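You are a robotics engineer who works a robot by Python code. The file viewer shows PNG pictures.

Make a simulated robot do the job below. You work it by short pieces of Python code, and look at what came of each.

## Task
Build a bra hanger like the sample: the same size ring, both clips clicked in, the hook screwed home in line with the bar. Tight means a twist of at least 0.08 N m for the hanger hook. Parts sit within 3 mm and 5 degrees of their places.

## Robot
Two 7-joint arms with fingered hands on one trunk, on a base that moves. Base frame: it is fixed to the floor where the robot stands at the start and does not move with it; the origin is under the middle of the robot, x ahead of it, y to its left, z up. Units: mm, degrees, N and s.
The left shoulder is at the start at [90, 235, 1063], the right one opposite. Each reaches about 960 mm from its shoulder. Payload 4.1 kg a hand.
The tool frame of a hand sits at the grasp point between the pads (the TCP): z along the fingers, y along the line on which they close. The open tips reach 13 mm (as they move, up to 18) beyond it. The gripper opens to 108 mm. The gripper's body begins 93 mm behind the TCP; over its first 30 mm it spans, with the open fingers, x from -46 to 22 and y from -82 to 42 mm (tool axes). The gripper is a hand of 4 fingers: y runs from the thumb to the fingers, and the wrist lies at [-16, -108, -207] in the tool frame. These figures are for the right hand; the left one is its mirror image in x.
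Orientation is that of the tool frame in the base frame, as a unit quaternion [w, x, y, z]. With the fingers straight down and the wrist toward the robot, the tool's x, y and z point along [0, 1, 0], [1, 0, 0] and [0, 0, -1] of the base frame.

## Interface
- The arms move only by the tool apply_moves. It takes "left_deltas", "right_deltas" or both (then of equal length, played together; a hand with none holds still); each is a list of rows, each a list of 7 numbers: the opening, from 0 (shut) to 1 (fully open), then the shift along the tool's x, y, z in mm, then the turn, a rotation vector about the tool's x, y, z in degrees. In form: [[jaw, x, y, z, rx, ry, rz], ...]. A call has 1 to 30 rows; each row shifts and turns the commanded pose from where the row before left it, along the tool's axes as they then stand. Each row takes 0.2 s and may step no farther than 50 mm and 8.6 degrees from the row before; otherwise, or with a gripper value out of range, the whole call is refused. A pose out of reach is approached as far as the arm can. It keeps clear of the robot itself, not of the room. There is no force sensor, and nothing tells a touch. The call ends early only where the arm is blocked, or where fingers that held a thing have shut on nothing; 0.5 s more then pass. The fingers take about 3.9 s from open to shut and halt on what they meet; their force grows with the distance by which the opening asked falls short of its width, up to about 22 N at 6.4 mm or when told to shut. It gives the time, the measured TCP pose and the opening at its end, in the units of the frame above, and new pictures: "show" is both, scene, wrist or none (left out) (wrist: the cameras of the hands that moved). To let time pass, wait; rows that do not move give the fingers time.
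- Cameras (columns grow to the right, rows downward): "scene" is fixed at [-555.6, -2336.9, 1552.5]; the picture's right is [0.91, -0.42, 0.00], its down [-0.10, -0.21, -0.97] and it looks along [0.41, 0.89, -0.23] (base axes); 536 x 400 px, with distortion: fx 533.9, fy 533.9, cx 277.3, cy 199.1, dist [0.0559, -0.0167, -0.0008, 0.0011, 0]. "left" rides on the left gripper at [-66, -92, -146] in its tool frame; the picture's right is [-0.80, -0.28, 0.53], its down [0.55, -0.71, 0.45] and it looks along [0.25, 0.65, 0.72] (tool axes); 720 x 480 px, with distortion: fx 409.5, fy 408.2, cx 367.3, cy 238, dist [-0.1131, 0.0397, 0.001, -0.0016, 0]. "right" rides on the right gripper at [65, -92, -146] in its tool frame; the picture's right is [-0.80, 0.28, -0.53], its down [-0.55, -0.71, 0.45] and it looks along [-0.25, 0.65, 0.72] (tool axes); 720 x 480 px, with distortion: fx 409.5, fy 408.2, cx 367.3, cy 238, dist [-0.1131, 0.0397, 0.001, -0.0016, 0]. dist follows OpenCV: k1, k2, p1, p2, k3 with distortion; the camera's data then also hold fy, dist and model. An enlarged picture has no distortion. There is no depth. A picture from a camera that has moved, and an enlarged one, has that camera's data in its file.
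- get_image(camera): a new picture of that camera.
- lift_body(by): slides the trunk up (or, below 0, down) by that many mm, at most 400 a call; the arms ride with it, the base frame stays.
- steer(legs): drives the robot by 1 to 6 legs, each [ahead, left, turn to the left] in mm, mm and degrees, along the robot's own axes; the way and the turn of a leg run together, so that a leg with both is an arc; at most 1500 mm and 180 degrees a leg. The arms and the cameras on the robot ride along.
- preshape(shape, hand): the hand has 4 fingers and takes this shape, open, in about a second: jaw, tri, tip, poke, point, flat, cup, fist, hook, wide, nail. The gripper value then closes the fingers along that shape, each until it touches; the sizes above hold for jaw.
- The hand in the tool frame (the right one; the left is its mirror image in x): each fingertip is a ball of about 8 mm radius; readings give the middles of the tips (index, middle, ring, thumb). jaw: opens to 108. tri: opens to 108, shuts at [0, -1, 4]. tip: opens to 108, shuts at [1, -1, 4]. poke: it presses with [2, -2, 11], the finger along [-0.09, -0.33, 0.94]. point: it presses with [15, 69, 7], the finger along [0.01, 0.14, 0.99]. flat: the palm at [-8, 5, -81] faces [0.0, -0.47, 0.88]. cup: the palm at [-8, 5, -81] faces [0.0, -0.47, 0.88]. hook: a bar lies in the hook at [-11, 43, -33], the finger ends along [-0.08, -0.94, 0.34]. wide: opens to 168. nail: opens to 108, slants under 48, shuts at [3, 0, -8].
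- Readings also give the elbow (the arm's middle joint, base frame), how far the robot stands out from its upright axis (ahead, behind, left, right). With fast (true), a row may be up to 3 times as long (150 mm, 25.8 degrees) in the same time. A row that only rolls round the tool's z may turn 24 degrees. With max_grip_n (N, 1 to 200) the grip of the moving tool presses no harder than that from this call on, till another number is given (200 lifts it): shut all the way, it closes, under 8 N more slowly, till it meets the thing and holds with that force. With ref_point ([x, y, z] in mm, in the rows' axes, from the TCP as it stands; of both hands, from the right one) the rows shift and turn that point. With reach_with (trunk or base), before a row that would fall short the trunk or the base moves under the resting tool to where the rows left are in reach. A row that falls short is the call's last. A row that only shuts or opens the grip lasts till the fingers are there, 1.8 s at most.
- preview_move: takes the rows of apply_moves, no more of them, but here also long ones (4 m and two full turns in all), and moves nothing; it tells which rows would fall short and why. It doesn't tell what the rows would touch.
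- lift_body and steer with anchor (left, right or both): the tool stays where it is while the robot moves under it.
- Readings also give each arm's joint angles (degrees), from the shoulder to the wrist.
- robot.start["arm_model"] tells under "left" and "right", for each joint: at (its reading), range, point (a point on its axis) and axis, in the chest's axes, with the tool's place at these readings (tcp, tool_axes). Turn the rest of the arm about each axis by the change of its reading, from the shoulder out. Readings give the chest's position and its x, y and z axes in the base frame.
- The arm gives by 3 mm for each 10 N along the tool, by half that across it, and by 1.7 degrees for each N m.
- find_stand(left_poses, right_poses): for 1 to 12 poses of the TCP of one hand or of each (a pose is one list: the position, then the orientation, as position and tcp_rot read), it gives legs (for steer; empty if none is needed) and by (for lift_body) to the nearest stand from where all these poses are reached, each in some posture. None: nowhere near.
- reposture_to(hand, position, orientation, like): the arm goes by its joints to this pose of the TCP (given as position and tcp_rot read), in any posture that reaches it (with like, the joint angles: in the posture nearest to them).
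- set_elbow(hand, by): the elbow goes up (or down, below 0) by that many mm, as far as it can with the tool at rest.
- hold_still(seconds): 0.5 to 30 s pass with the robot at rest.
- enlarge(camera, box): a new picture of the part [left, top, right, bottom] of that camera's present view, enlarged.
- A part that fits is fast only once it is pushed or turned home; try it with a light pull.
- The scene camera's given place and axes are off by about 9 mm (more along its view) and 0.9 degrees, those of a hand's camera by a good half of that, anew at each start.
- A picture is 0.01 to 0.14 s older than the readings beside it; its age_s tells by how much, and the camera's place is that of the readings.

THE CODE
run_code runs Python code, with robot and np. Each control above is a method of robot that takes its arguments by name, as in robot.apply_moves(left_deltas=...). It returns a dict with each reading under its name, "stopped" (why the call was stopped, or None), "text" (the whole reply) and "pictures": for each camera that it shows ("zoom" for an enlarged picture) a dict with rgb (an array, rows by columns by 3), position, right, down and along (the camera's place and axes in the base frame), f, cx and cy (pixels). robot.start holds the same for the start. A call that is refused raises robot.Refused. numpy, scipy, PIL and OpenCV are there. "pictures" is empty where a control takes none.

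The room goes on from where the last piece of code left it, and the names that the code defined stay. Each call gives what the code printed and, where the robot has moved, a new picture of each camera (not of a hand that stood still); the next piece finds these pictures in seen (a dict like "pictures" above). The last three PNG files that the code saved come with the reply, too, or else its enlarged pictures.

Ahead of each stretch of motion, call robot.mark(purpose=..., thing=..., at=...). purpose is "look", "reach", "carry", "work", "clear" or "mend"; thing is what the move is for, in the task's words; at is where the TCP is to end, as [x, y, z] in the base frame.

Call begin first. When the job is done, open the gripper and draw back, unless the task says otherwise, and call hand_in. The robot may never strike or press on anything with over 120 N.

Request:
begin()

```text
The code runs in /workdir/runs/start0.
time_s: 0.0
left_position: [628.5, 243.7, 1063.3]
left_tcp_rot: [-0.001, 0.707, 0.707, 0.0]
left_width: 107.6
left_shape: jaw
left_fingertips: [[-8.9, 60.6, 3.7], [10.1, 62.7, 4.7], [27.8, 62.0, 0.6], [6.9, -60.3, 2.3]]
left_joint angles: [67.9, 56.6, -26.3, 118.9, 65.6, -109.9, 59.3]
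left_elbow: [380.8, 482.6, 1047.4]
right_position: [515.4, -224.9, 1110.6]
right_tcp_rot: [-0.001, 0.707, 0.707, -0.001]
right_width: 107.8
right_shape: jaw
right_fingertips: [[8.8, 60.6, 4.6], [-10.1, 61.4, 3.9], [-26.9, 61.7, 0.0], [-6.7, -60.8, 2.4]]
right_joint angles: [84.1, 72.1, -33.5, 111.8, -96.5, 104.9, -124.9]
right_elbow: [329.2, -524.1, 1159.9]
trunk travel left (down, up): [-556.0, 384.0]
robot x, y, heading: [1.8, 0.3, 0.1]
stands out: [710.0, 289.0, 564.0, 603.0]
chest position: [3.8, -0.7, 1049.1]
chest axes: [[1.0, 0.0, -0.004], [0.0, 1.0, 0.0001], [0.004, -0.0001, 1.0]]
at 0 s; pictures: scene, right, left
```

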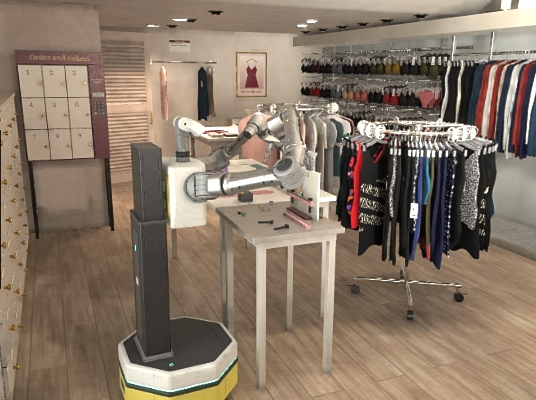

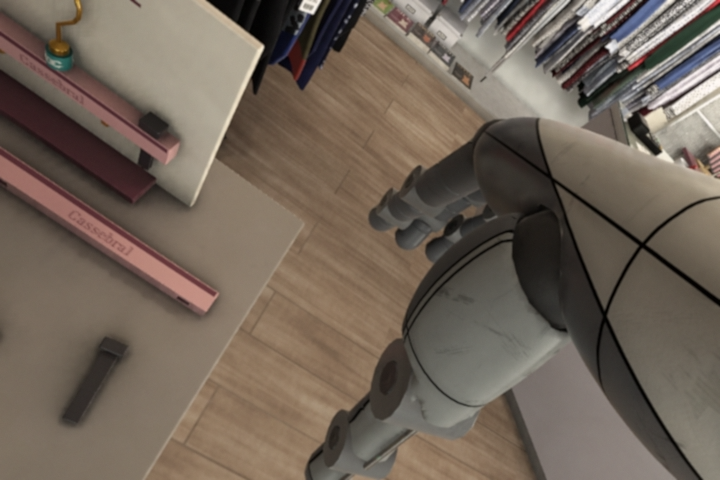

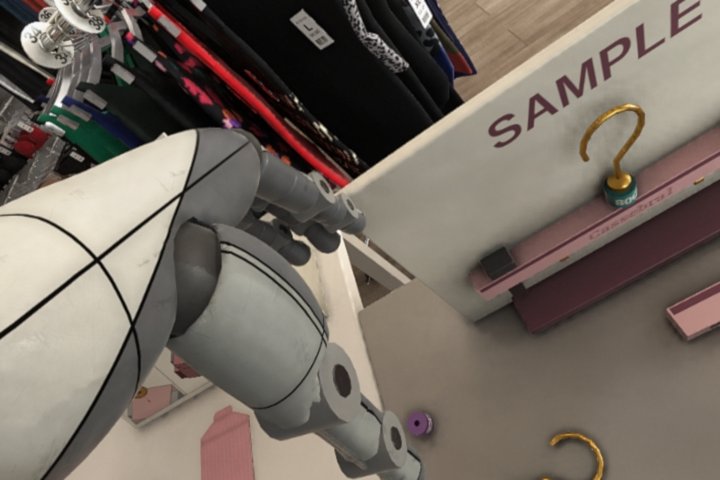

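```python
from PIL import Image
import json
print(robot.start.keys())
print(robot.start['arm_model'])
r=robot.enlarge(camera='scene',box=[200,160,350,260])
print(r['text'])
z=r['pictures']['zoom']; print({k:v for k,v in z.items() if k!='rgb'}, z['rgb'].shape)
for c,p in robot.start['pictures'].items(): print(c,{k:v for k,v in p.items() if k!='rgb'})
```

```text
dict_keys(['stopped', 'text', 'time_s', 'left_position', 'left_tcp_rot', 'left_width', 'left_shape', 'left_fingertips', 'left_joint angles', 'left_elbow', 'right_position', 'right_tcp_rot', 'right_width', 'right_shape', 'right_fingertips', 'right_joint angles', 'right_elbow', 'trunk travel left (down, up)', 'robot x, y, heading', 'stands out', 'chest position', 'chest axes', 'pictures', 'arm_model'])
{'left': {'at': [67.91, 56.57, -26.28, 118.85, 65.61, -109.93, 59.28], 'range': [[-66.0, 170.0], [-23.0, 147.0], [-147.0, 147.0], [2.0, 144.0], [-164.0, 164.0], [-115.0, 115.0], [-172.0, 172.0]], 'point': [[65.8, 165.8, 0.6], [85.8, 235.4, 13.6], [168.2, 314.9, 3.5], [379.0, 483.3, -1.1], [426.4, 408.8, 64.9], [510.3, 260.8, 225.2], [543.7, 260.8, 181.5]], 'axis': [[0.0012, -0.9554, -0.2954], [0.3725, -0.2737, 0.8867], [-0.7166, -0.692, 0.0874], [0.3638, -0.4778, -0.7996], [-0.1755, 0.8079, -0.5626], [-0.6829, -0.5115, -0.5216], [-0.6069, -0.0003, 0.7948]], 'slides': [False, False, False, False, False, False, False], 'tcp': [619.8, 244.6, 18.9], 'tool_axes': [[-0.0008, 1.0, -0.0003], [1.0, 0.0009, 0.0064], [0.0064, -0.0003, -1.0]]}, 'right': {'at': [84.1, 72.13, -33.48, 111.77, -96.48, 104.92, -124.91], 'range': [[-66.0, 170.0], [-23.0, 147.0], [-147.0, 147.0], [2.0, 144.0], [-164.0, 164.0], [-115.0, 115.0], [-172.0, 172.0]], 'point': [[65.8, -165.5, 0.6], [87.3, -233.4, 19.3], [152.9, -325.2, 40.9], [322.6, -522.6,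 112.0], [375.4, -456.0, 182.3], [396.3, -240.8, 271.1], [429.7, -240.8, 227.4]], 'axis': [[-0.0012, -0.9553, 0.2956], [-0.0989, -0.2941, -0.9507], [0.5707, -0.7994, 0.1879], [-0.6255, -0.2748, 0.7303], [0.2825, 0.7926, 0.5403], [-0.652, 0.5718, -0.4979], [0.6071, 0.0004, -0.7946]], 'slides': [False, False, False, False, False, False, False], 'tcp': [505.9, -224.5, 64.9], 'tool_axes': [[-0.0007, 1.0, 0.0], [1.0, 0.0007, 0.0067], [0.0067, 0.0, -1.0]]}}
3.58 times; it has an f, cx and cy of its own
{'position': array([ -555.6, -2336.9,  1552.5]), 'right': array([ 0.909 , -0.4167,  0.    ]), 'down': array([-0.0952, -0.2076, -0.9736]), 'along': array([ 0.4057,  0.885 , -0.2284]), 'f': 1909.6, 'cx': 276.2, 'cy': 158.8, 'age_s': 0.099} (396, 536, 3)
scene {'position': array([ -555.6, -2336.9,  1552.5]), 'right': array([ 0.909 , -0.4167,  0.    ]), 'down': array([-0.0952, -0.2076, -0.9736]), 'along': array([ 0.4057,  0.885 , -0.2284]), 'f': 533.9, 'cx': 277.3, 'cy': 199.1, 'fy': 533.9, 'dist': array([ 0.0559, -0.0167, -0.0008,  0.0011,  0.    ]), 'model': 'radial', 'age_s': 0.099}
right {'position': array([ 422.8, -157.7, 1255.4]), 'right': array([ 0.2854, -0.7971,  0.5322]), 'down': array([-0.7062, -0.5503, -0.4456]), 'along': array([ 0.6481, -0.2486, -0.7199]), 'f': 409.5, 'cx': 367.3, 'cy': 238.0, 'fy': 408.2, 'dist': array([-0.1131,  0.0397,  0.001 , -0.0016,  0.    ]), 'model': 'radial', 'age_s': 0.027}
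left {'position': array([ 536.6,  178. , 1210.7]), 'right': array([-0.2835, -0.7981, -0.5317]), 'down': array([-0.707 ,  0.5485, -0.4463]), 'along': array([ 0.6479,  0.2494, -0.7198]), 'f': 409.5, 'cx': 367.3, 'cy': 238.0, 'fy': 408.2, 'dist': array([-0.1131,  0.0397,  0.001 , -0.0016,  0.    ]), 'model': 'radial', 'age_s': 0.037}
at 0 s; pictures: 002_zoom.png
```

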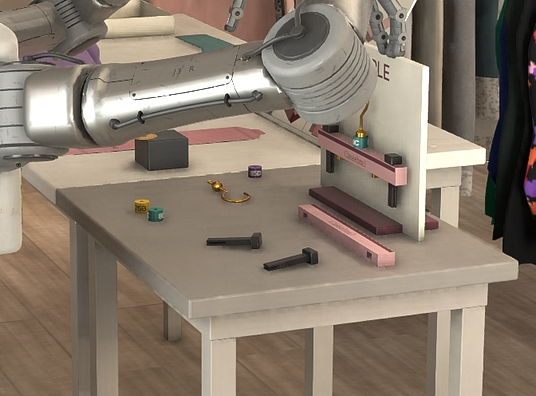

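```python
import cv2
def zoom(cam,box,name=None,scale=1):
    r=robot.enlarge(camera=cam,box=box); z=r['pictures']['zoom']
    if name:
        im=Image.fromarray(z['rgb']); 
        if scale!=1: im=im.resize((int(im.width*scale),int(im.height*scale)),Image.LANCZOS)
        im.save(name)
    return z
Z={}
Z['s1']=zoom('scene',[225,180,295,232],'a.png',2)
Z['s2']=zoom('scene',[250,195,320,247],'b.png',2)
Z['s3']=zoom('scene',[268,175,338,227],'c.png',2)
```

```text
at 0 s; pictures: a.png, b.png, c.png
```

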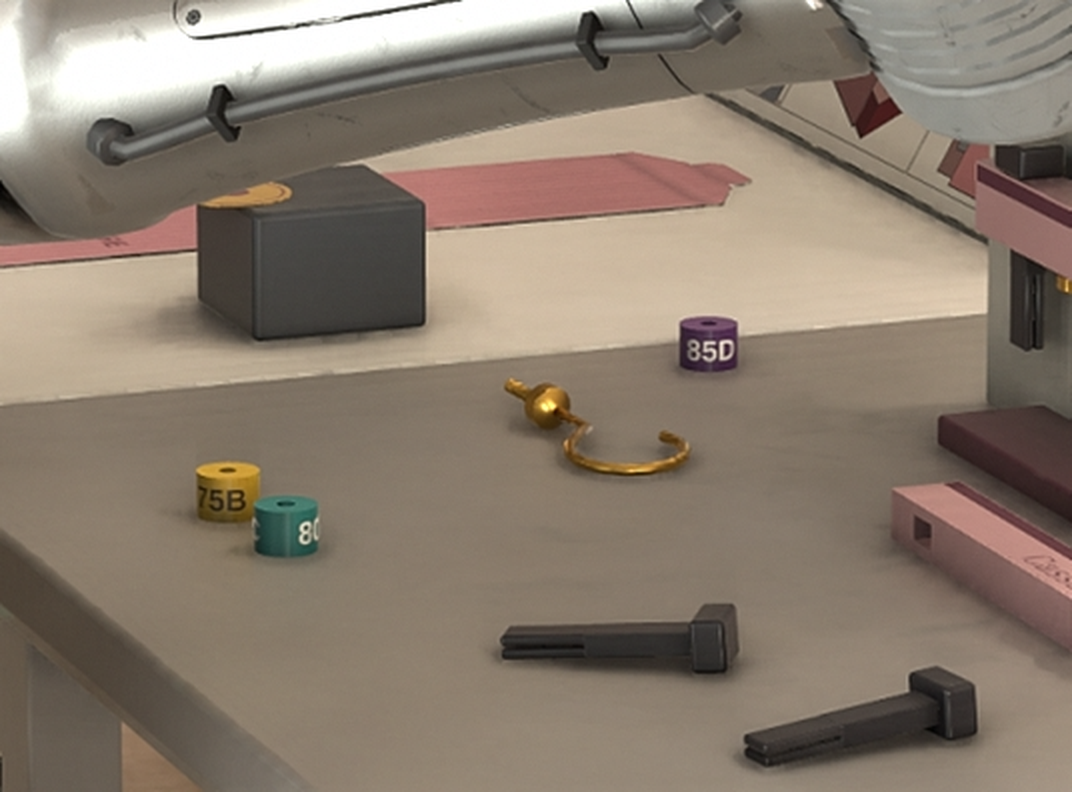

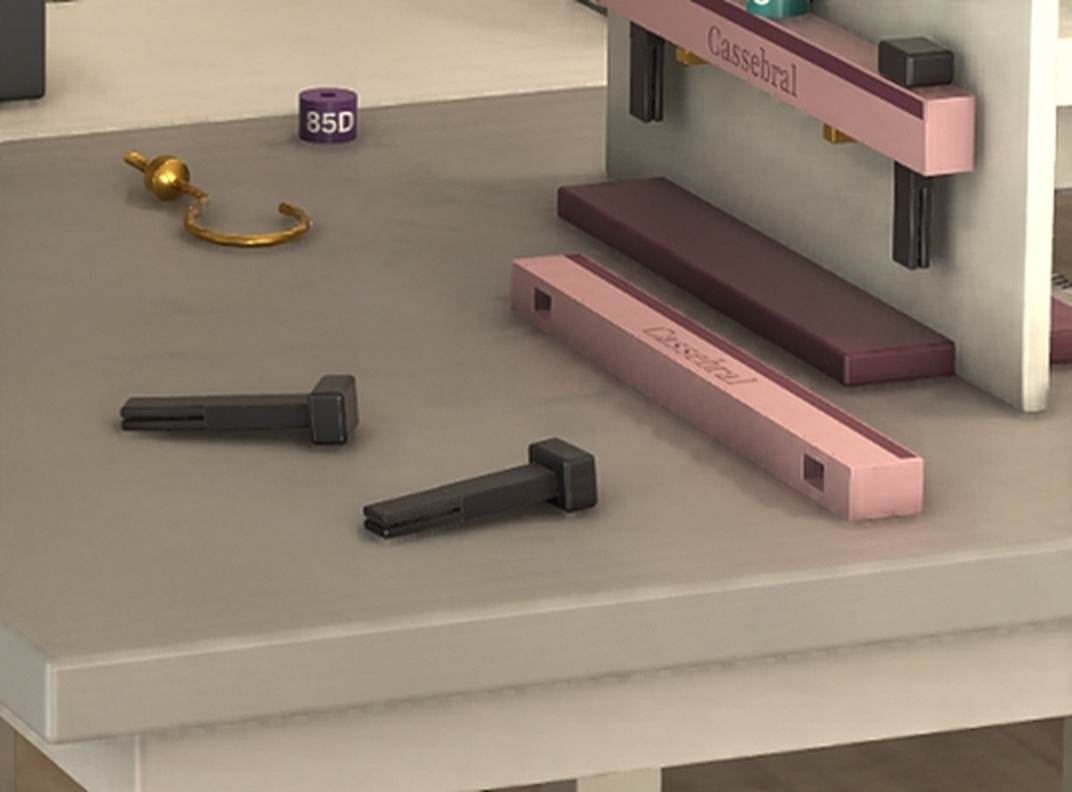

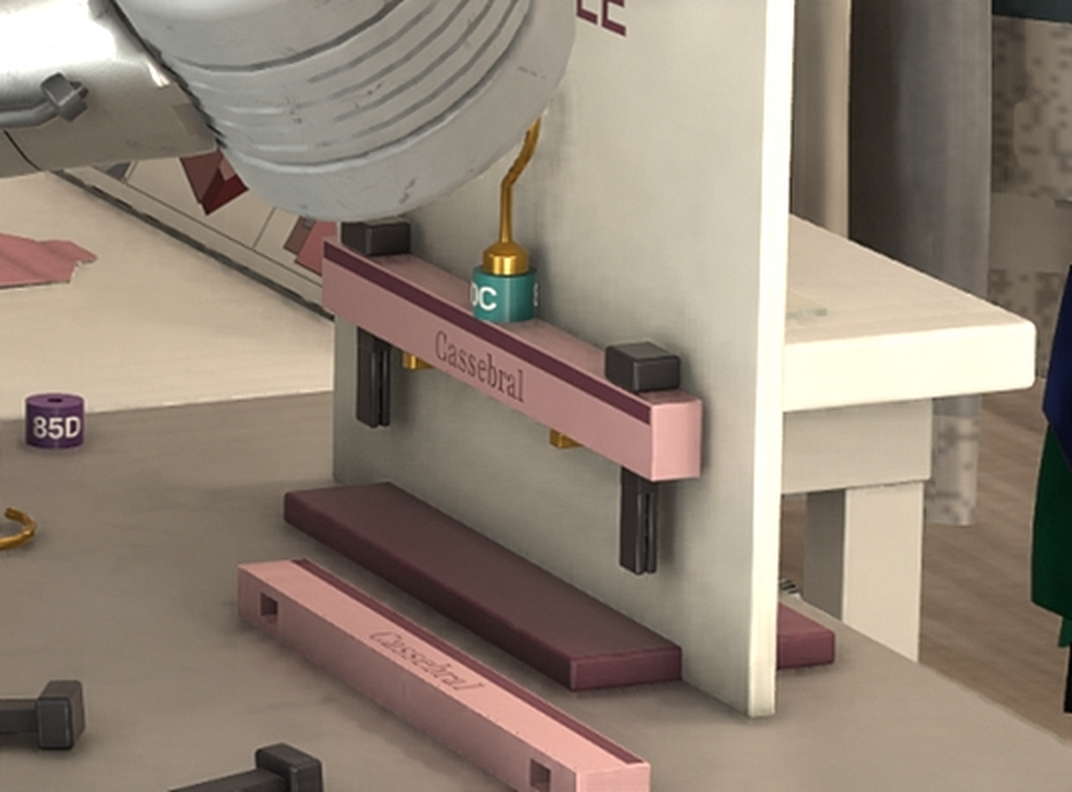

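```python
Z['r1']=zoom('right',[0,0,240,200],'a.png',1.5)
Z['r2']=zoom('right',[0,140,260,330],'b.png',1.5)
Z['r3']=zoom('right',[20,320,200,440],'c.png',1.5)
```

```text
at 0 s; pictures: a.png, b.png, c.png
```

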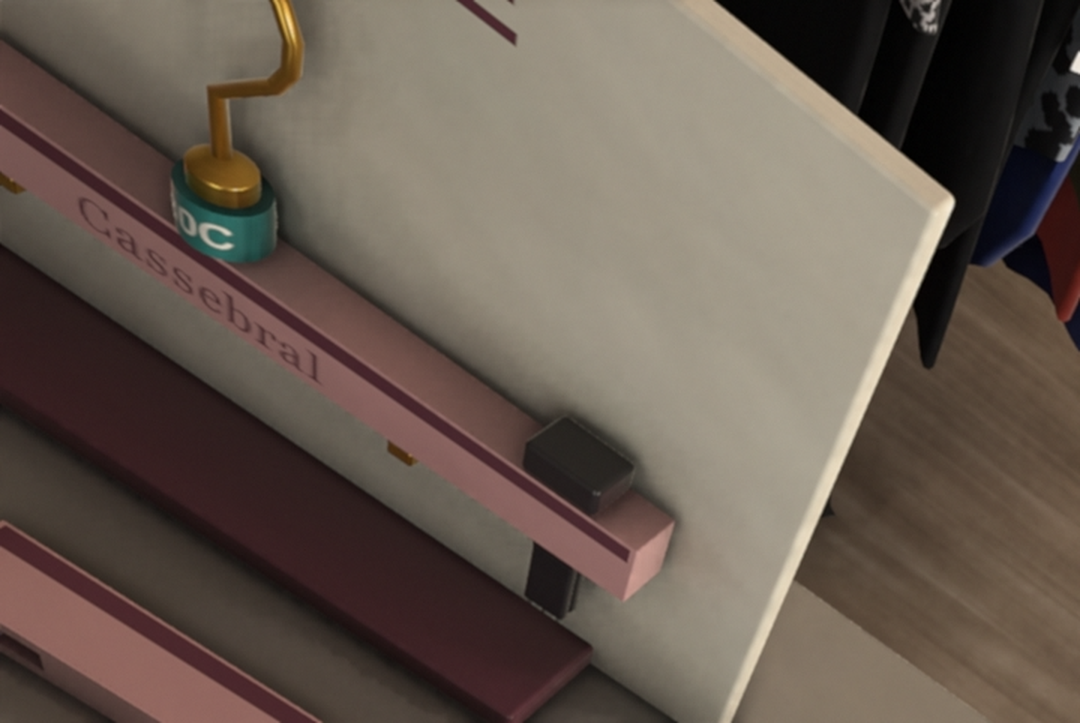

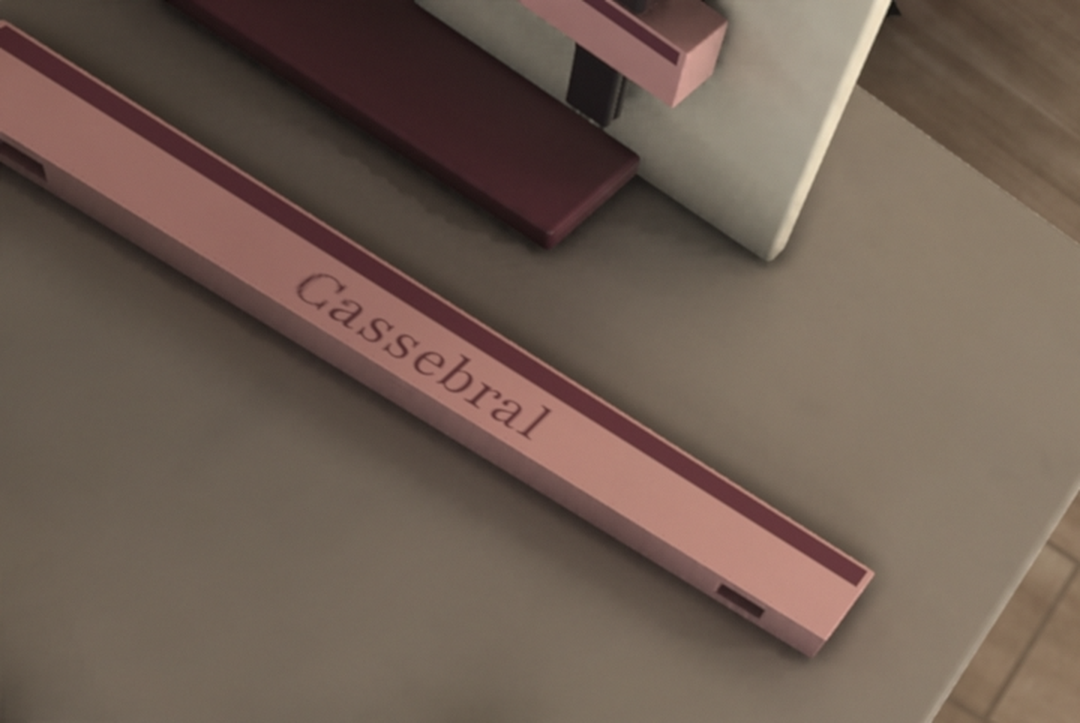

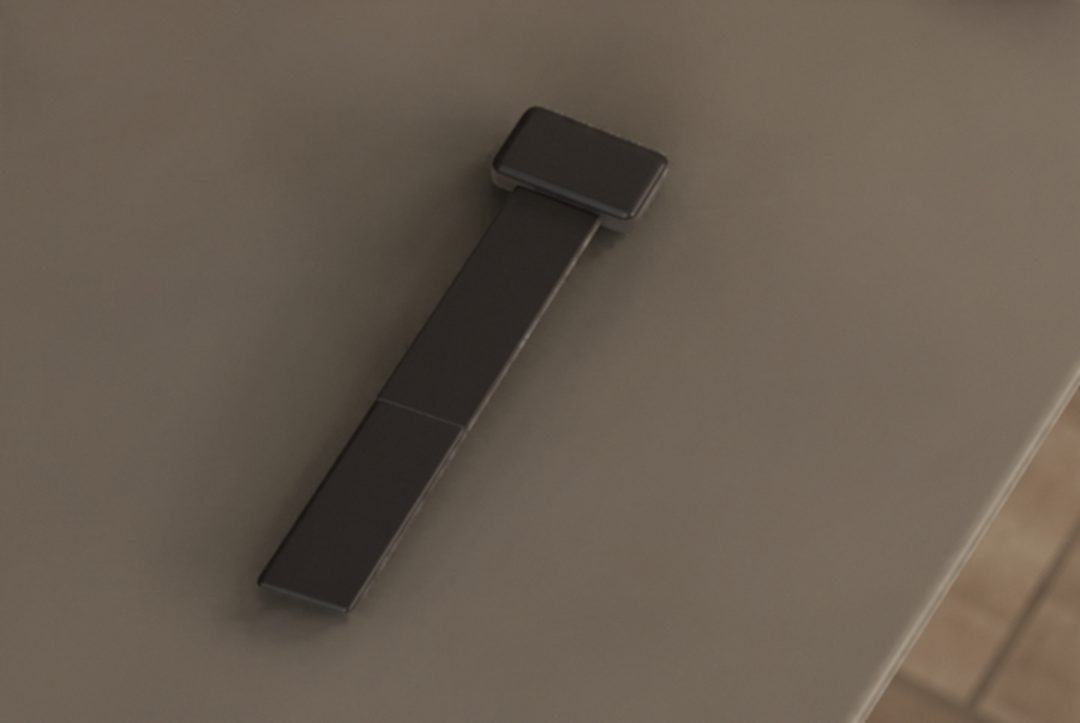

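```python
Z['l1']=zoom('left',[540,90,720,230],'a.png',1.5)
Z['l2']=zoom('left',[450,190,720,370],'b.png',1.5)
Z['l3']=zoom('left',[390,340,630,480],'c.png',1.5)
```

```text
at 0 s; pictures: a.png, b.png, c.png
```

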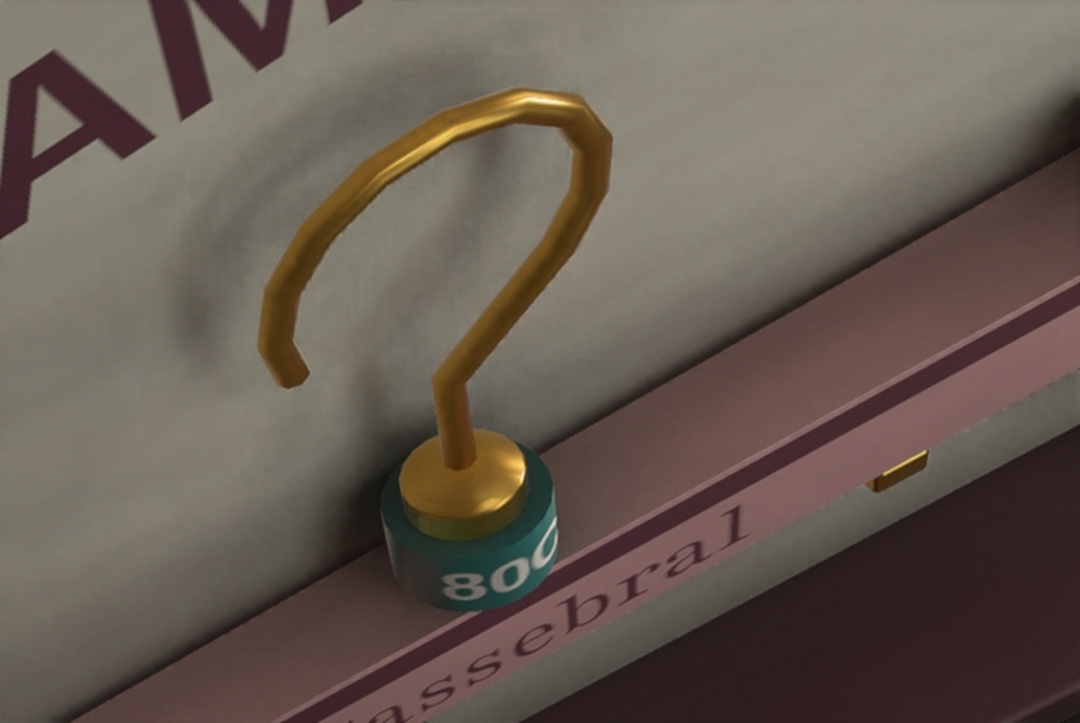

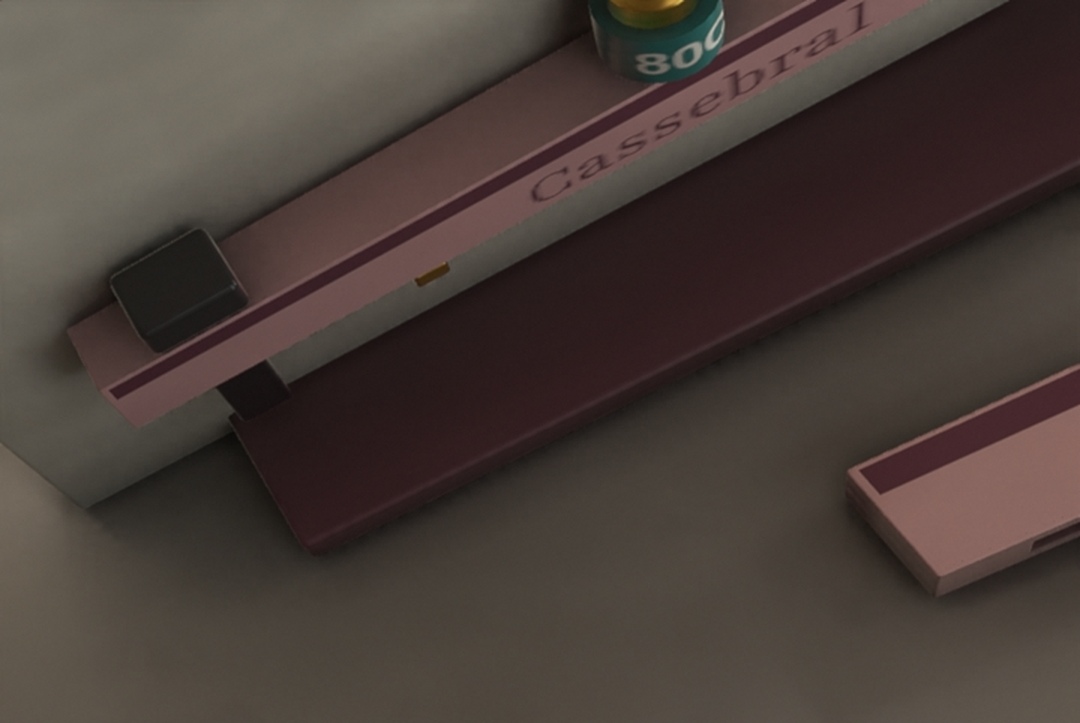

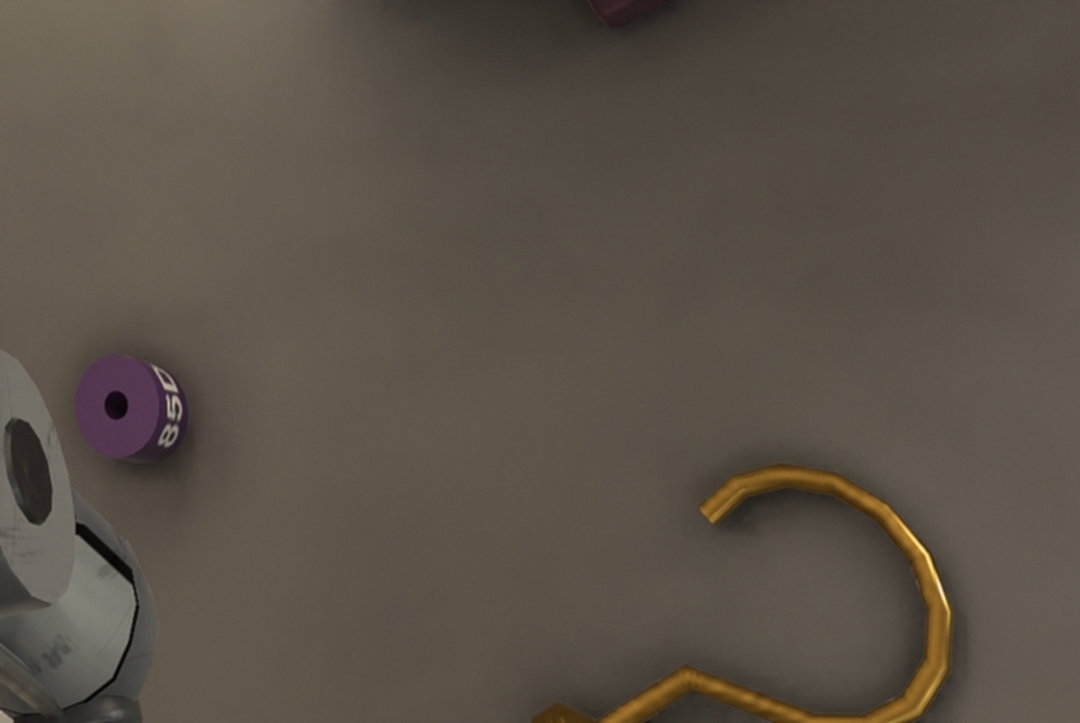

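```python
Z['s4']=zoom('scene',[254,199,274,214],'a.png',2)
Z['s5']=zoom('scene',[234,206,250,218],'b.png',2)
Z['s6']=zoom('scene',[256,213,292,240],'c.png',2)
for k,z in Z.items(): print(k,{kk:v for kk,v in z.items() if kk!='rgb'}, z['rgb'].shape)
```

```text
s1 {'position': array([ -555.6, -2336.9,  1552.5]), 'right': array([ 0.909 , -0.4167,  0.    ]), 'down': array([-0.0952, -0.2076, -0.9736]), 'along': array([ 0.4057,  0.885 , -0.2284]), 'f': 4062.7, 'cx': 399.7, 'cy': 145.0, 'age_s': 0.099} (396, 536, 3)
s2 {'position': array([ -555.6, -2336.9,  1552.5]), 'right': array([ 0.909 , -0.4167,  0.    ]), 'down': array([-0.0952, -0.2076, -0.9736]), 'along': array([ 0.4057,  0.885 , -0.2284]), 'f': 4062.7, 'cx': 209.3, 'cy': 30.9, 'age_s': 0.099} (396, 536, 3)
s3 {'position': array([ -555.6, -2336.9,  1552.5]), 'right': array([ 0.909 , -0.4167,  0.    ]), 'down': array([-0.0952, -0.2076, -0.9736]), 'along': array([ 0.4057,  0.885 , -0.2284]), 'f': 4062.7, 'cx': 72.6, 'cy': 183.4, 'age_s': 0.099} (396, 536, 3)
r1 {'position': array([ 422.8, -157.7, 1255.4]), 'right': array([ 0.2854, -0.7971,  0.5322]), 'down': array([-0.7062, -0.5503, -0.4456]), 'along': array([ 0.6481, -0.2486, -0.7199]), 'f': 893.0, 'cx': 868.4, 'cy': 566.2, 'age_s': 0.027} (482, 720, 3)
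r2 {'position': array([ 422.8, -157.7, 1255.4]), 'right': array([ 0.2854, -0.7971,  0.5322]), 'down': array([-0.7062, -0.5503, -0.4456]), 'along': array([ 0.6481, -0.2486, -0.7199]), 'f': 963.5, 'cx': 937.0, 'cy': 249.9, 'age_s': 0.027} (482, 720, 3)
r3 {'position': array([ 422.8, -157.7, 1255.4]), 'right': array([ 0.2854, -0.7971,  0.5322]), 'down': array([-0.7062, -0.5503, -0.4456]), 'along': array([ 0.6481, -0.2486, -0.7199]), 'f': 1452.1, 'cx': 1325.2, 'cy': -294.4, 'age_s': 0.027} (482, 720, 3)
l1 {'position': array([ 536.6,  178. , 1210.7]), 'right': array([-0.2835, -0.7981, -0.5317]), 'down': array([-0.707 ,  0.5485, -0.4463]), 'along': array([ 0.6479,  0.2494, -0.7198]), 'f': 1288.2, 'cx': -520.7, 'cy': 508.1, 'age_s': 0.037} (482, 720, 3)
l2 {'position': array([ 536.6,  178. , 1210.7]), 'right': array([-0.2835, -0.7981, -0.5317]), 'down': array([-0.707 ,  0.5485, -0.4463]), 'along': array([ 0.6479,  0.2494, -0.7198]), 'f': 986.1, 'cx': -200.5, 'cy': 132.0, 'age_s': 0.037} (482, 720, 3)
l3 {'position': array([ 536.6,  178. , 1210.7]), 'right': array([-0.2835, -0.7981, -0.5317]), 'down': array([-0.707 ,  0.5485, -0.4463]), 'along': array([ 0.6479,  0.2494, -0.7198]), 'f': 1133.4, 'cx': -63.6, 'cy': -256.2, 'age_s': 0.037} (482, 720, 3)
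s4 {'position': array([ -555.6, -2336.9,  1552.5]), 'right': array([ 0.909 , -0.4167,  0.    ]), 'down': array([-0.0952, -0.2076, -0.9736]), 'along': array([ 0.4057,  0.885 , -0.2284]), 'f': 8361.2, 'cx': 475.9, 'cy': 81.6, 'age_s': 0.099} (396, 536, 3)
s5 {'position': array([ -555.6, -2336.9,  1552.5]), 'right': array([ 0.909 , -0.4167,  0.    ]), 'down': array([-0.0952, -0.2076, -0.9736]), 'along': array([ 0.4057,  0.885 , -0.2284]), 'f': 8361.2, 'cx': 820.5, 'cy': -4.6, 'age_s': 0.099} (396, 536, 3)
s6 {'position': array([ -555.6, -2336.9,  1552.5]), 'right': array([ 0.909 , -0.4167,  0.    ]), 'down': array([-0.0952, -0.2076, -0.9736]), 'along': array([ 0.4057,  0.885 , -0.2284]), 'f': 7830.7, 'cx': 316.3, 'cy': -204.5, 'age_s': 0.099} (396, 536, 3)
at 0 s; pictures: a.png, b.png, c.png
```

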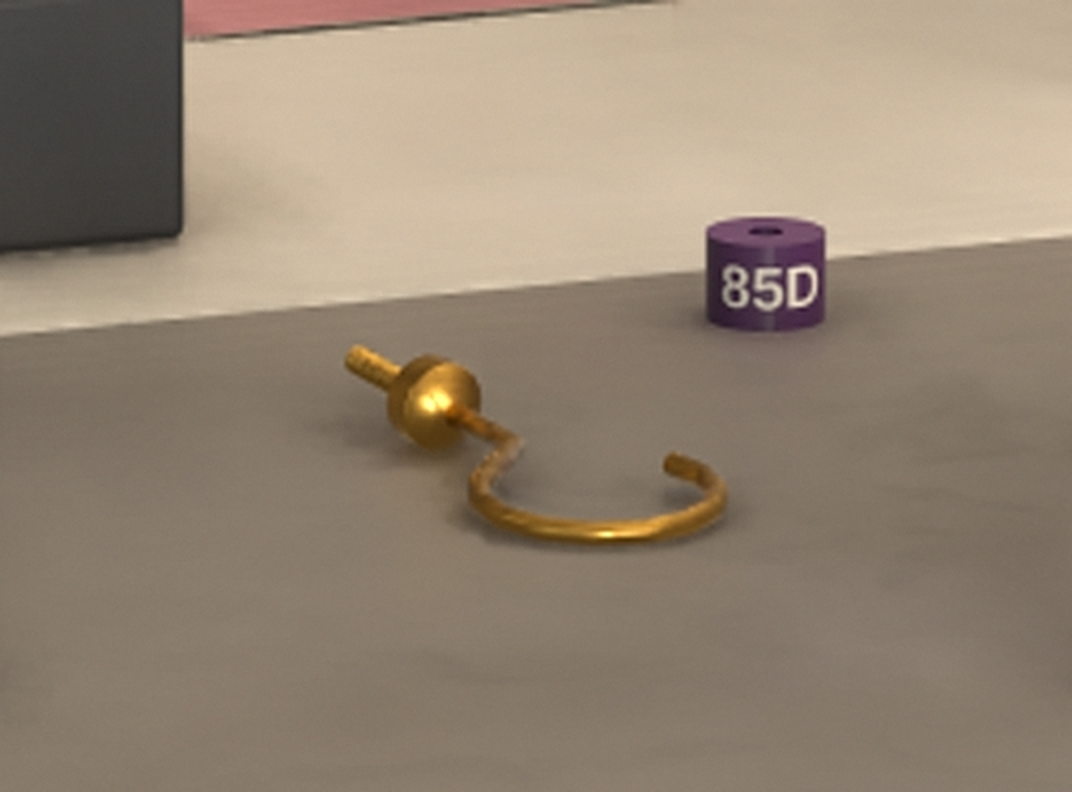

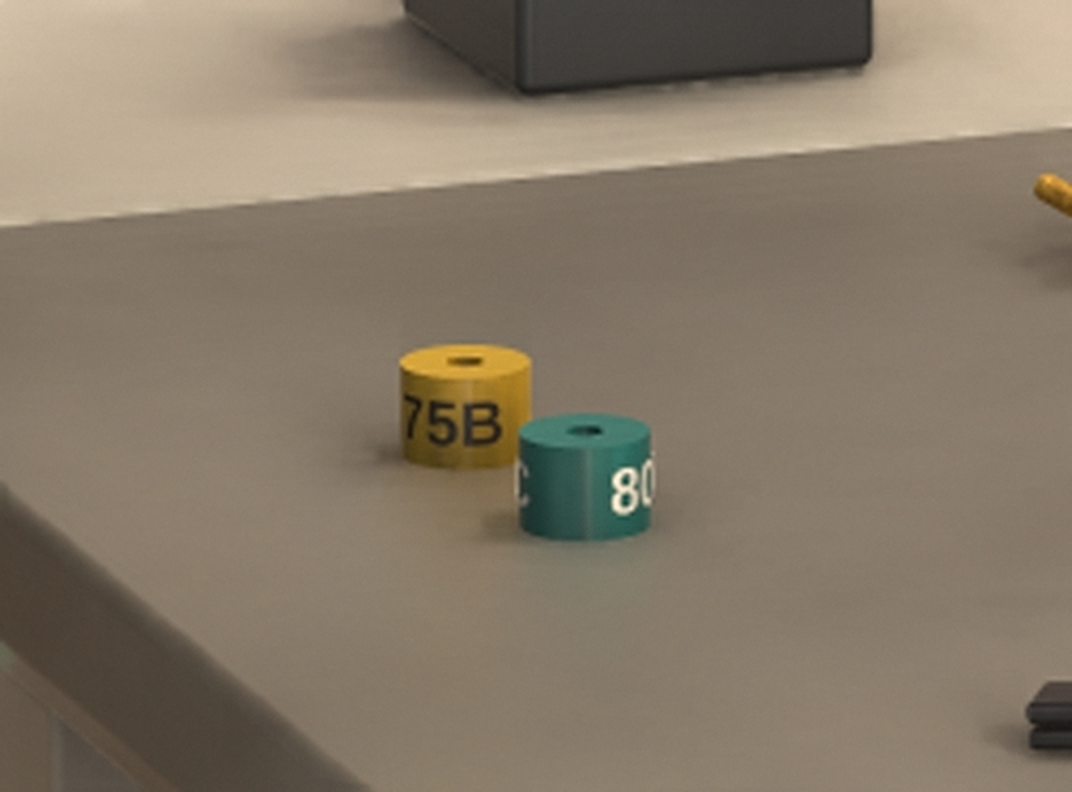

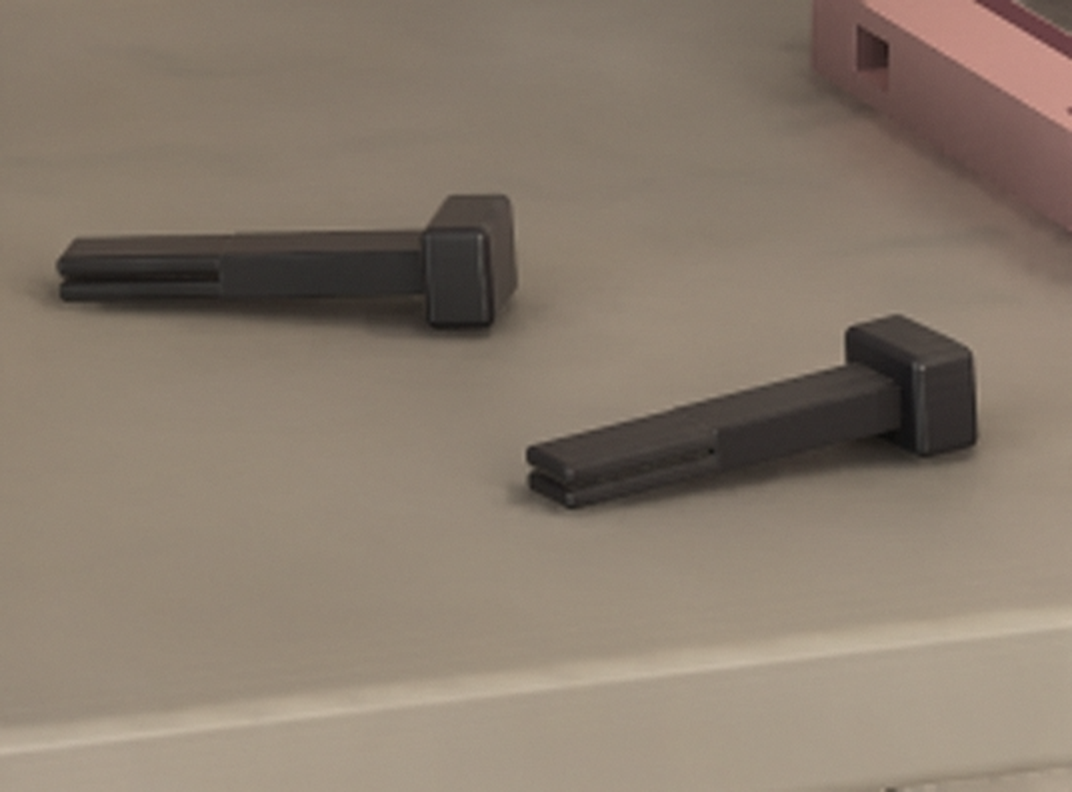

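```python
np.set_printoptions(precision=1,suppress=True,linewidth=150)
from scipy.spatial.transform import Rotation as Rot
def ray(c,u,v,s=1):
    u=(u+.5)/s-.5; v=(v+.5)/s-.5
    if 'dist' in c:
        K=np.array([[c['f'],0,c['cx']],[0,c.get('fy',c['f']),c['cy']],[0,0,1]])
        x,y=cv2.undistortPoints(np.array([[[u,v]]],float),K,np.array(c['dist']))[0,0]
    else:
        x,y=(u-c['cx'])/c['f'],(v-c['cy'])/c['f']
    d=x*np.array(c['right'])+y*np.array(c['down'])+np.array(c['along'])
    return np.array(c['position'],float),d/np.linalg.norm(d)
def tri(*rays):
    A=np.zeros((3,3));b=np.zeros(3)
    for o,d in rays:
        M=np.eye(3)-np.outer(d,d);A+=M;b+=M@o
    p=np.linalg.solve(A,b)
    return p,np.array([np.linalg.norm(np.cross(p-o,d)) for o,d in rays])
def onz(r,z):
    o,d=r; return o+d*(z-o[2])/d[2]
def proj(c,P,s=1):
    P=np.atleast_2d(P)-c['position']
    x=P@c['right'];y=P@c['down'];z=P@c['along']
    x=x/z;y=y/z
    if 'dist' in c:
        k1,k2,p1,p2,k3=c['dist'];r2=x*x+y*y;k=1+k1*r2+k2*r2*r2+k3*r2**3
        x,y=x*k+2*p1*x*y+p2*(r2+2*x*x),y*k+p1*(r2+2*y*y)+2*p2*x*y
    u=x*c['f']+c['cx'];v=y*c.get('fy',c['f'])+c['cy']
    return np.stack([(u+.5)*s-.5,(v+.5)*s-.5],1)
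R_=lambda k,u,v: ray(Z[k],u,v,2 if k[0]=='s' else 1.5)
print('sample hook bend',tri(R_('r1',218,92),R_('l1',448,381),R_('s3',505,185)))
print(' r-l only',tri(R_('r1',218,92),R_('l1',448,381)))
print('sample collar top',tri(R_('r1',222,155),R_('l1',459,463),R_('s3',506,242)))
print(' r-l only',tri(R_('r1',222,155),R_('l1',459,463)))
print('bar R top-far',tri(R_('r2',874,573),R_('s2',923,458)))
print('bar R top-near',tri(R_('r2',824,640),R_('s2',850,465)))
print('bar R bot-near',tri(R_('r2',812,657),R_('s2',850,520)))
print('bar L top-far',tri(R_('l2',847,471),R_('s2',577,254)))
print('bar L top-near',tri(R_('l2',938,574),R_('s2',512,260)))
print('bar L bot-near',tri(R_('l2',936,597),R_('s2',512,309)))
print('purple top',tri(R_('l3',116,405),R_('s4',766,231)))
print('clip tip',tri(R_('r3',349,608),R_('s6',571,469)))
print('clip head',tri(R_('r3',631,217),R_('s6',918,364)))
print('board foot R',tri(R_('r2',770,261),R_('s2',1025,412)))
print('sample R top front',tri(R_('r1',631,551),R_('s3',653,403)))
print('sample R top back',tri(R_('r1',675,520),R_('s3',701,398)))
print('sample R bot front',tri(R_('r1',624,600),R_('s3',653,480)))
print('sample L top front',tri(R_('l2',103,391),R_('s3',323,238)))
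```

```text
sample hook bend (array([688.3,  80.3, 970.1]), array([10.4,  6.4,  9. ]))
 r-l only (array([697.8,  80.7, 952.9]), array([0.2, 0.2]))
sample collar top (array([688.6,  80.2, 950.8]), array([9.9, 6.3, 8.4]))
 r-l only (array([697.6,  80.7, 933.3]), array([0.1, 0.1]))
bar R top-far (array([ 610.1, -170.9,  848.5]), array([1.3, 1.3]))
bar R top-near (array([ 585.3, -169.5,  849. ]), array([0.9, 0.9]))
bar R bot-near (array([ 585.9, -169.7,  831.2]), array([0.5, 0.5]))
bar L top-far (array([622.9,  99.2, 850.6]), array([2., 2.]))
bar L top-near (array([599.3, 100.3, 850.8]), array([2.4, 2.4]))
bar L bot-near (array([599. ,  99.7, 833.6]), array([2.4, 2.4]))
purple top (array([633.1, 323.9, 857.1]), array([5.1, 5.1]))
clip tip (array([ 448.9, -129.5,  838.4]), array([3.3, 3.3]))
clip head (array([ 509.3, -129.1,  848.8]), array([1.7, 1.7]))
board foot R (array([690.2, -91.3, 833.5]), array([1.7, 1.7]))
sample R top front (array([667.6, -58.8, 933.2]), array([3.6, 3.6]))
sample R top back (array([684.6, -60.6, 933.6]), array([3.4, 3.4]))
sample R bot front (array([668.9, -59.3, 908. ]), array([2.4, 2.4]))
sample L top front (array([679.9, 208.5, 935.8]), array([0.8, 0.8]))
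at 0 s; pictures: none, as the robot has not moved
```

```python
from scipy.optimize import least_squares
CAL={'s':np.zeros(6),'r':np.zeros(6),'l':np.zeros(6)}
def corr(c,e):
    M=np.stack([c['right'],c['down'],c['along']],1)
    U,_,Vt=np.linalg.svd(M);M=U@Vt
    M2=M@Rot.from_rotvec(np.radians(e[3:])).as_matrix()
    d=dict(c);d['position']=np.array(c['position'])+M@e[:3];d['right'],d['down'],d['along']=M2.T
    return d
SC={k:(2 if k[0]=='s' else 1.5) for k in Z}
OBS={
'hb':[('r1',218,92),('l1',448,381),('s3',505,185)],
'ct':[('r1',222,155),('l1',459,463),('s3',506,242)],
'bRtf':[('r2',874,573),('s2',923,458)],
'bRtn':[('r2',824,640),('s2',850,465)],
'bRbn':[('r2',812,657),('s2',850,520)],
'bLtf':[('l2',847,471),('s2',577,254)],
'bLtn':[('l2',938,574),('s2',512,260)],
'bLbn':[('l2',936,597),('s2',512,309)],
'purple':[('l3',116,405),('s4',766,231)],
'c1tip':[('r3',349,608),('s6',571,469)],
'c1head':[('r3',631,217),('s6',918,364)],
'bfR':[('r2',770,261),('s2',1025,412)],
'sRtf':[('r1',631,551),('s3',653,403)],
'sRtb':[('r1',675,520),('s3',701,398)],
'sRbf':[('r1',624,600),('s3',653,480)],
'sLtf':[('l2',103,391),('s3',323,238)],
'sLbf':[('l2',136,428),('s3',323,306)],
'fRt':[('r2',551,232),('s2',847,353)],
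'fLt':[('l2',309,540),('s2',558,187)],
}
def BA(OBS,extra=None,verbose=True):
    names=list(OBS)
    P0=[tri(*[ray(corr(Z[k],CAL[k[0]]),u,v,SC[k]) for k,u,v in OBS[n]])[0] for n in names]
    x0=np.concatenate([CAL['s'],CAL['r'],CAL['l'],np.ravel(P0)])
    keys=set(k for n in names for k,_,_ in OBS[n])
    def f(x):
        E={'s':x[:6],'r':x[6:12],'l':x[12:18]};P=dict(zip(names,x[18:].reshape(-1,3)))
        C={k:corr(Z[k],E[k[0]]) for k in keys}
        r=[]
        for n in names:
            for k,u,v in OBS[n]: r+=list((proj(C[k],P[n],SC[k])[0]-[u,v])/1.5)
        r+=list(E['s']/[6,6,9,.55,.55,.55])+list(E['r']/[3,3,3,.3,.3,.3])+list(E['l']/[3,3,3,.3,.3,.3])
        if extra: r+=extra(P)
        return np.array(r)
    s=least_squares(f,x0)
    x=s.x;cov=np.linalg.inv(s.jac.T@s.jac);sd=np.sqrt(np.diag(cov))
    E={'s':x[:6],'r':x[6:12],'l':x[12:18]};P=dict(zip(names,x[18:].reshape(-1,3)))
    if verbose:
        i=0
        for j,n in enumerate(names):
            m=2*len(OBS[n]);print(n,P[n],'sd',sd[18+3*j:21+3*j],'res',s.fun[i:i+m]*1.5);i+=m
        for j,k in enumerate('srl'): print(k,np.round(E[k],2).tolist(),np.round(sd[6*j:6*j+6],2).tolist())
    return E,P
ex=lambda P:[(P['bRbn'][2]-P['bLbn'][2])/.5,(P['bRbn'][2]-P['bfR'][2])/.7,(P['bRtn'][2]-P['bLtn'][2])/.3,(P['bRtf'][2]-P['bLtf'][2])/.3,(P['sRtf'][2]-P['sLtf'][2])/.3,(P['fRt'][2]-P['fLt'][2])/.3]
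E,P=BA(OBS,ex);CAL.update(E)
```

```text
hb [698.9  80.8 949.7] sd [2.7 2.7 2.6] res [ 0.1 -0.7  0.4  0.7  1.4 -0.2]
ct [698.8  80.9 929.6] sd [2.7 2.7 2.6] res [-0.6  1.3 -0.5 -0.9 -1.  -0.1]
bRtf [ 621.5 -172.8  821.3] sd [2.6 2.5 2.7] res [-0.3  0.2  0.4  0.1]
bRtn [ 595.9 -171.6  821.5] sd [2.5 2.5 2.7] res [ 0.3 -0.3 -0.5  0.5]
bRbn [ 596.3 -171.9  803.9] sd [2.6 2.5 2.8] res [-0.1  0.2  0.2 -0.4]
bLtf [630.1  93.6 821.2] sd [2.7 2.9 2.7] res [ 0.1  0.9  1.4 -0.6]
bLtn [605.1  94.4 821.5] sd [2.7 2.9 2.7] res [ 0.  -0.1 -0.1 -0.3]
bLbn [604.6  94.  803.9] sd [2.7 2.9 2.8] res [-0.1 -0.8 -1.4  0.5]
purple [646.5 340.1 819.5] sd [3.  3.5 2.9] res [ 0.  0.  0. -0.]
c1tip [ 454.6 -131.4  810.4] sd [2.5 2.4 2.6] res [ 0.2 -0.1 -0.3  0. ]
c1head [ 517.6 -129.8  820.2] sd [2.5 2.4 2.6] res [-0.   0.   0.1 -0. ]
bfR [706.  -87.6 804. ] sd [2.7 2.6 2.8] res [-0.9  0.7  1.1 -0.3]
sRtf [685.5 -50.7 903.5] sd [2.6 2.5 2.7] res [ 1.5 -1.4 -2.   1.5]
sRtb [703.  -52.9 904.4] sd [2.6 2.5 2.7] res [ 0.1 -0.1 -0.1  0.1]
sRbf [686.4 -51.9 878.1] sd [2.6 2.5 2.7] res [-0.3  0.2  0.4 -0.2]
sLtf [694.5 214.3 903.4] sd [2.8 2.9 2.7] res [-0.  -0.4 -0.6 -0.1]
sLbf [695.  214.8 878. ] sd [2.9 3.  2.8] res [-0.1 -0.7 -1.   0.4]
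fRt [666.2 -36.4 815.4] sd [2.7 2.6 2.8] res [ 0.1  0.1 -0.  -0.4]
fLt [673.8 198.2 815.4] sd [2.9 3.1 2.8] res [ 0.2  1.7  2.4 -0.3]
s [-3.73, 3.51, 1.22, -0.52, 0.27, -0.35] [5.23, 4.51, 8.76, 0.09, 0.12, 0.25]
r [0.94, -0.19, 2.04, -0.0, -0.05, -0.31] [2.4, 2.42, 2.28, 0.23, 0.23, 0.17]
l [-1.36, 0.26, -1.62, -0.28, -0.03, 0.03] [2.52, 2.42, 2.4, 0.25, 0.26, 0.2]
at 0 s; pictures: none, as the robot has not moved
```

```python
TZ=804
def RR(k,u,v): return ray(corr(Z[k],CAL[k[0]]),u,v,SC[k])
print('teal top',onz(RR('s5',585,431),819.7),'w',np.linalg.norm(onz(RR('s5',519,431),819.7)-onz(RR('s5',651,431),819.7)), 'hole',np.linalg.norm(onz(RR('s5',567,431),819.7)-onz(RR('s5',603,431),819.7)))
print('teal bottom',onz(RR('s5',585,523),TZ))
print('yellow top',onz(RR('s5',465,361),819.7), onz(RR('s5',465,450),TZ))
print('purple',onz(RR('s4',766,231),819.7), onz(RR('s4',766,315),TZ))
print('purple dia',np.linalg.norm(onz(RR('l3',116,353),819.7)-onz(RR('l3',116,459),819.7)),np.linalg.norm(onz(RR('l3',116,391),819.7)-onz(RR('l3',116,419),819.7)))
print('clip1')
for n,u,v,z in [('hfl',531,106,820),('hfr',670,156,820),('hnr',632,220,820),('hnl',492,167,820),('sl',515,187,816),('sr',599,216,816),('ml',379,400,813.5),('mr',467,428,813.5),('tl',259,582,811),('tr',349,609,811)]:
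    print(n,onz(RR('r3',u,v),z))
print('clip2')
for n,u,v,z in [('tip r',60,259,811),('tip l',76,238,811),('head near r',426,232,820),('head far r',490,232,820),('head far l',510,195,820),('head near l',448,196,820)]:
    print(n,onz(RR('s6',u,v),z))
print('hook')
for n,u,v in [('tip',707,516),('a',738,488),('b',783,476),('c',835,484),('d',884,512),('e',921,557),('f',941,613),('g',938,668),('h',912,712),('bend',688,679),('i',610,722)]:
    print(n,onz(RR('l3',u,v),808))
print(tri(RR('l3',707,516),RR('s4',670,461)), tri(RR('l3',688,679),RR('s4',514,443)))
print('collar',onz(RR('s4',432,397),812),'dia',np.linalg.norm(onz(RR('s4',389,400),812)-onz(RR('s4',480,400),812)))
for z in (812,814,815,816,818):print('shank tip',onz(RR('s4',355,356),z))
print('table corners', onz(ray(corr(robot.start['pictures']['right'],CAL['r']),303,224),TZ),onz(ray(corr(robot.start['pictures']['left'],CAL['l']),359,310),TZ), onz(RR('s2',50,662),TZ))
# sample dims on plane x
def onx(r,x):
    o,d=r; return o+d*(x-o[0])/d[0]
for n,u,v in [('tip',292,380),('top',400,160),('t2',520,100),('t3',590,140),('t4',590,195),('t5',560,250),('bend',448,381),('ct',459,463)]:
    print('sample hook',n,onx(RR('l1',u,v),699))
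o=np.array([699,81,0.])
def zline(k,u,v,xy):
    o,d=RR(k,u,v);t=np.dot(np.array(xy)-o[:2],d[:2])/np.dot(d[:2],d[:2]);return o+d*t
for v in (242,255,270,314): print(v,zline('s3',505,v,[699,81]))
print('board top', tri(RR('r1',945,200),ray(corr(robot.start['pictures']['scene'],CAL['s']),319,178)))
```

```text
teal top [408.9 163.  819.7] w 21.834897200537604 hole 5.954971902768709
teal bottom [408.6 162.7 804. ]
yellow top [406.7 212.7 819.7] [406.8 213.4 804. ]
purple [646.2 339.4 819.7] [646.3 339.6 804. ]
purple dia 22.467960507651966 5.936979143880308
clip1
hfl [ 525.7 -106.2  820. ]
hfr [ 528.7 -128.8  820. ]
hnr [ 517.3 -130.2  820. ]
hnl [ 515.  -107.6  820. ]
sl [ 514.7 -111.9  816. ]
sr [ 516.4 -125.3  816. ]
ml [ 479.9 -116.1  813.5]
mr [ 481.6 -129.2  813.5]
tl [ 453.  -118.8  811. ]
tr [ 454.4 -131.5  811. ]
clip2
tip r [425.2  11.8 811. ]
tip l [432.6  22.5 811. ]
head near r [475.9 -26.3 820. ]
head far r [485.7 -30.5 820. ]
head far l [498.2 -11.3 820. ]
head near l [488.3  -7.7 820. ]
hook
tip [581.  234.5 808. ]
a [583.1 226.5 808. ]
b [581.8 217.8 808. ]
c [577.2 210.1 808. ]
d [570.1 205.1 808. ]
e [561.6 203.7 808. ]
f [552.9 206.  808. ]
g [545.9 211.6 808. ]
h [541.5 219.6 808. ]
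bend [558.5 252.9 808. ]
i [557.2 270.2 808. ]
(array([580.8, 234.4, 808.9]), array([0.1, 0.1])) (array([558.7, 252.4, 810.1]), array([0.3, 0.3]))
collar [555.5 280.6 812. ] dia 15.954684284774318
shank tip [554.3 312.6 812. ]
shank tip [551.3 305.4 814. ]
shank tip [549.8 301.8 815. ]
shank tip [548.3 298.2 816. ]
shank tip [545.3 291.1 818. ]
table corners [ 782.1 -218.1  804. ] [807.4 368.1 804. ] [ 310.7 -205.9  804. ]
sample hook tip [699.  101.1 970.7]
sample hook top [699.   83.2 998.2]
sample hook t2 [699.   68.2 995.1]
sample hook t3 [699.   59.9 980.1]
sample hook t4 [699.   60.1 969.7]
sample hook t5 [699.   64.3 962.6]
sample hook bend [699.   80.8 949.7]
sample hook ct [699.   80.7 928.9]
242 [698.9  81.1 929.5]
255 [699.   81.  924.9]
270 [699.1  81.  919.6]
314 [699.3  80.8 904.1]
board top (array([ 719.8,  -80.6, 1033.7]), array([9., 9.]))
at 0 s; pictures: none, as the robot has not moved
```

```python
Z['s7']=zoom('scene',[290,183,318,210],'a.png',2);SC['s7']=2
Z['r4']=zoom('right',[20,0,110,80],'b.png',1.5);SC['r4']=1.5
Z['r5']=zoom('right',[150,270,230,325],'c.png',1.5);SC['r5']=1.5
```

```text
at 0 s; pictures: a.png, b.png, c.png
```

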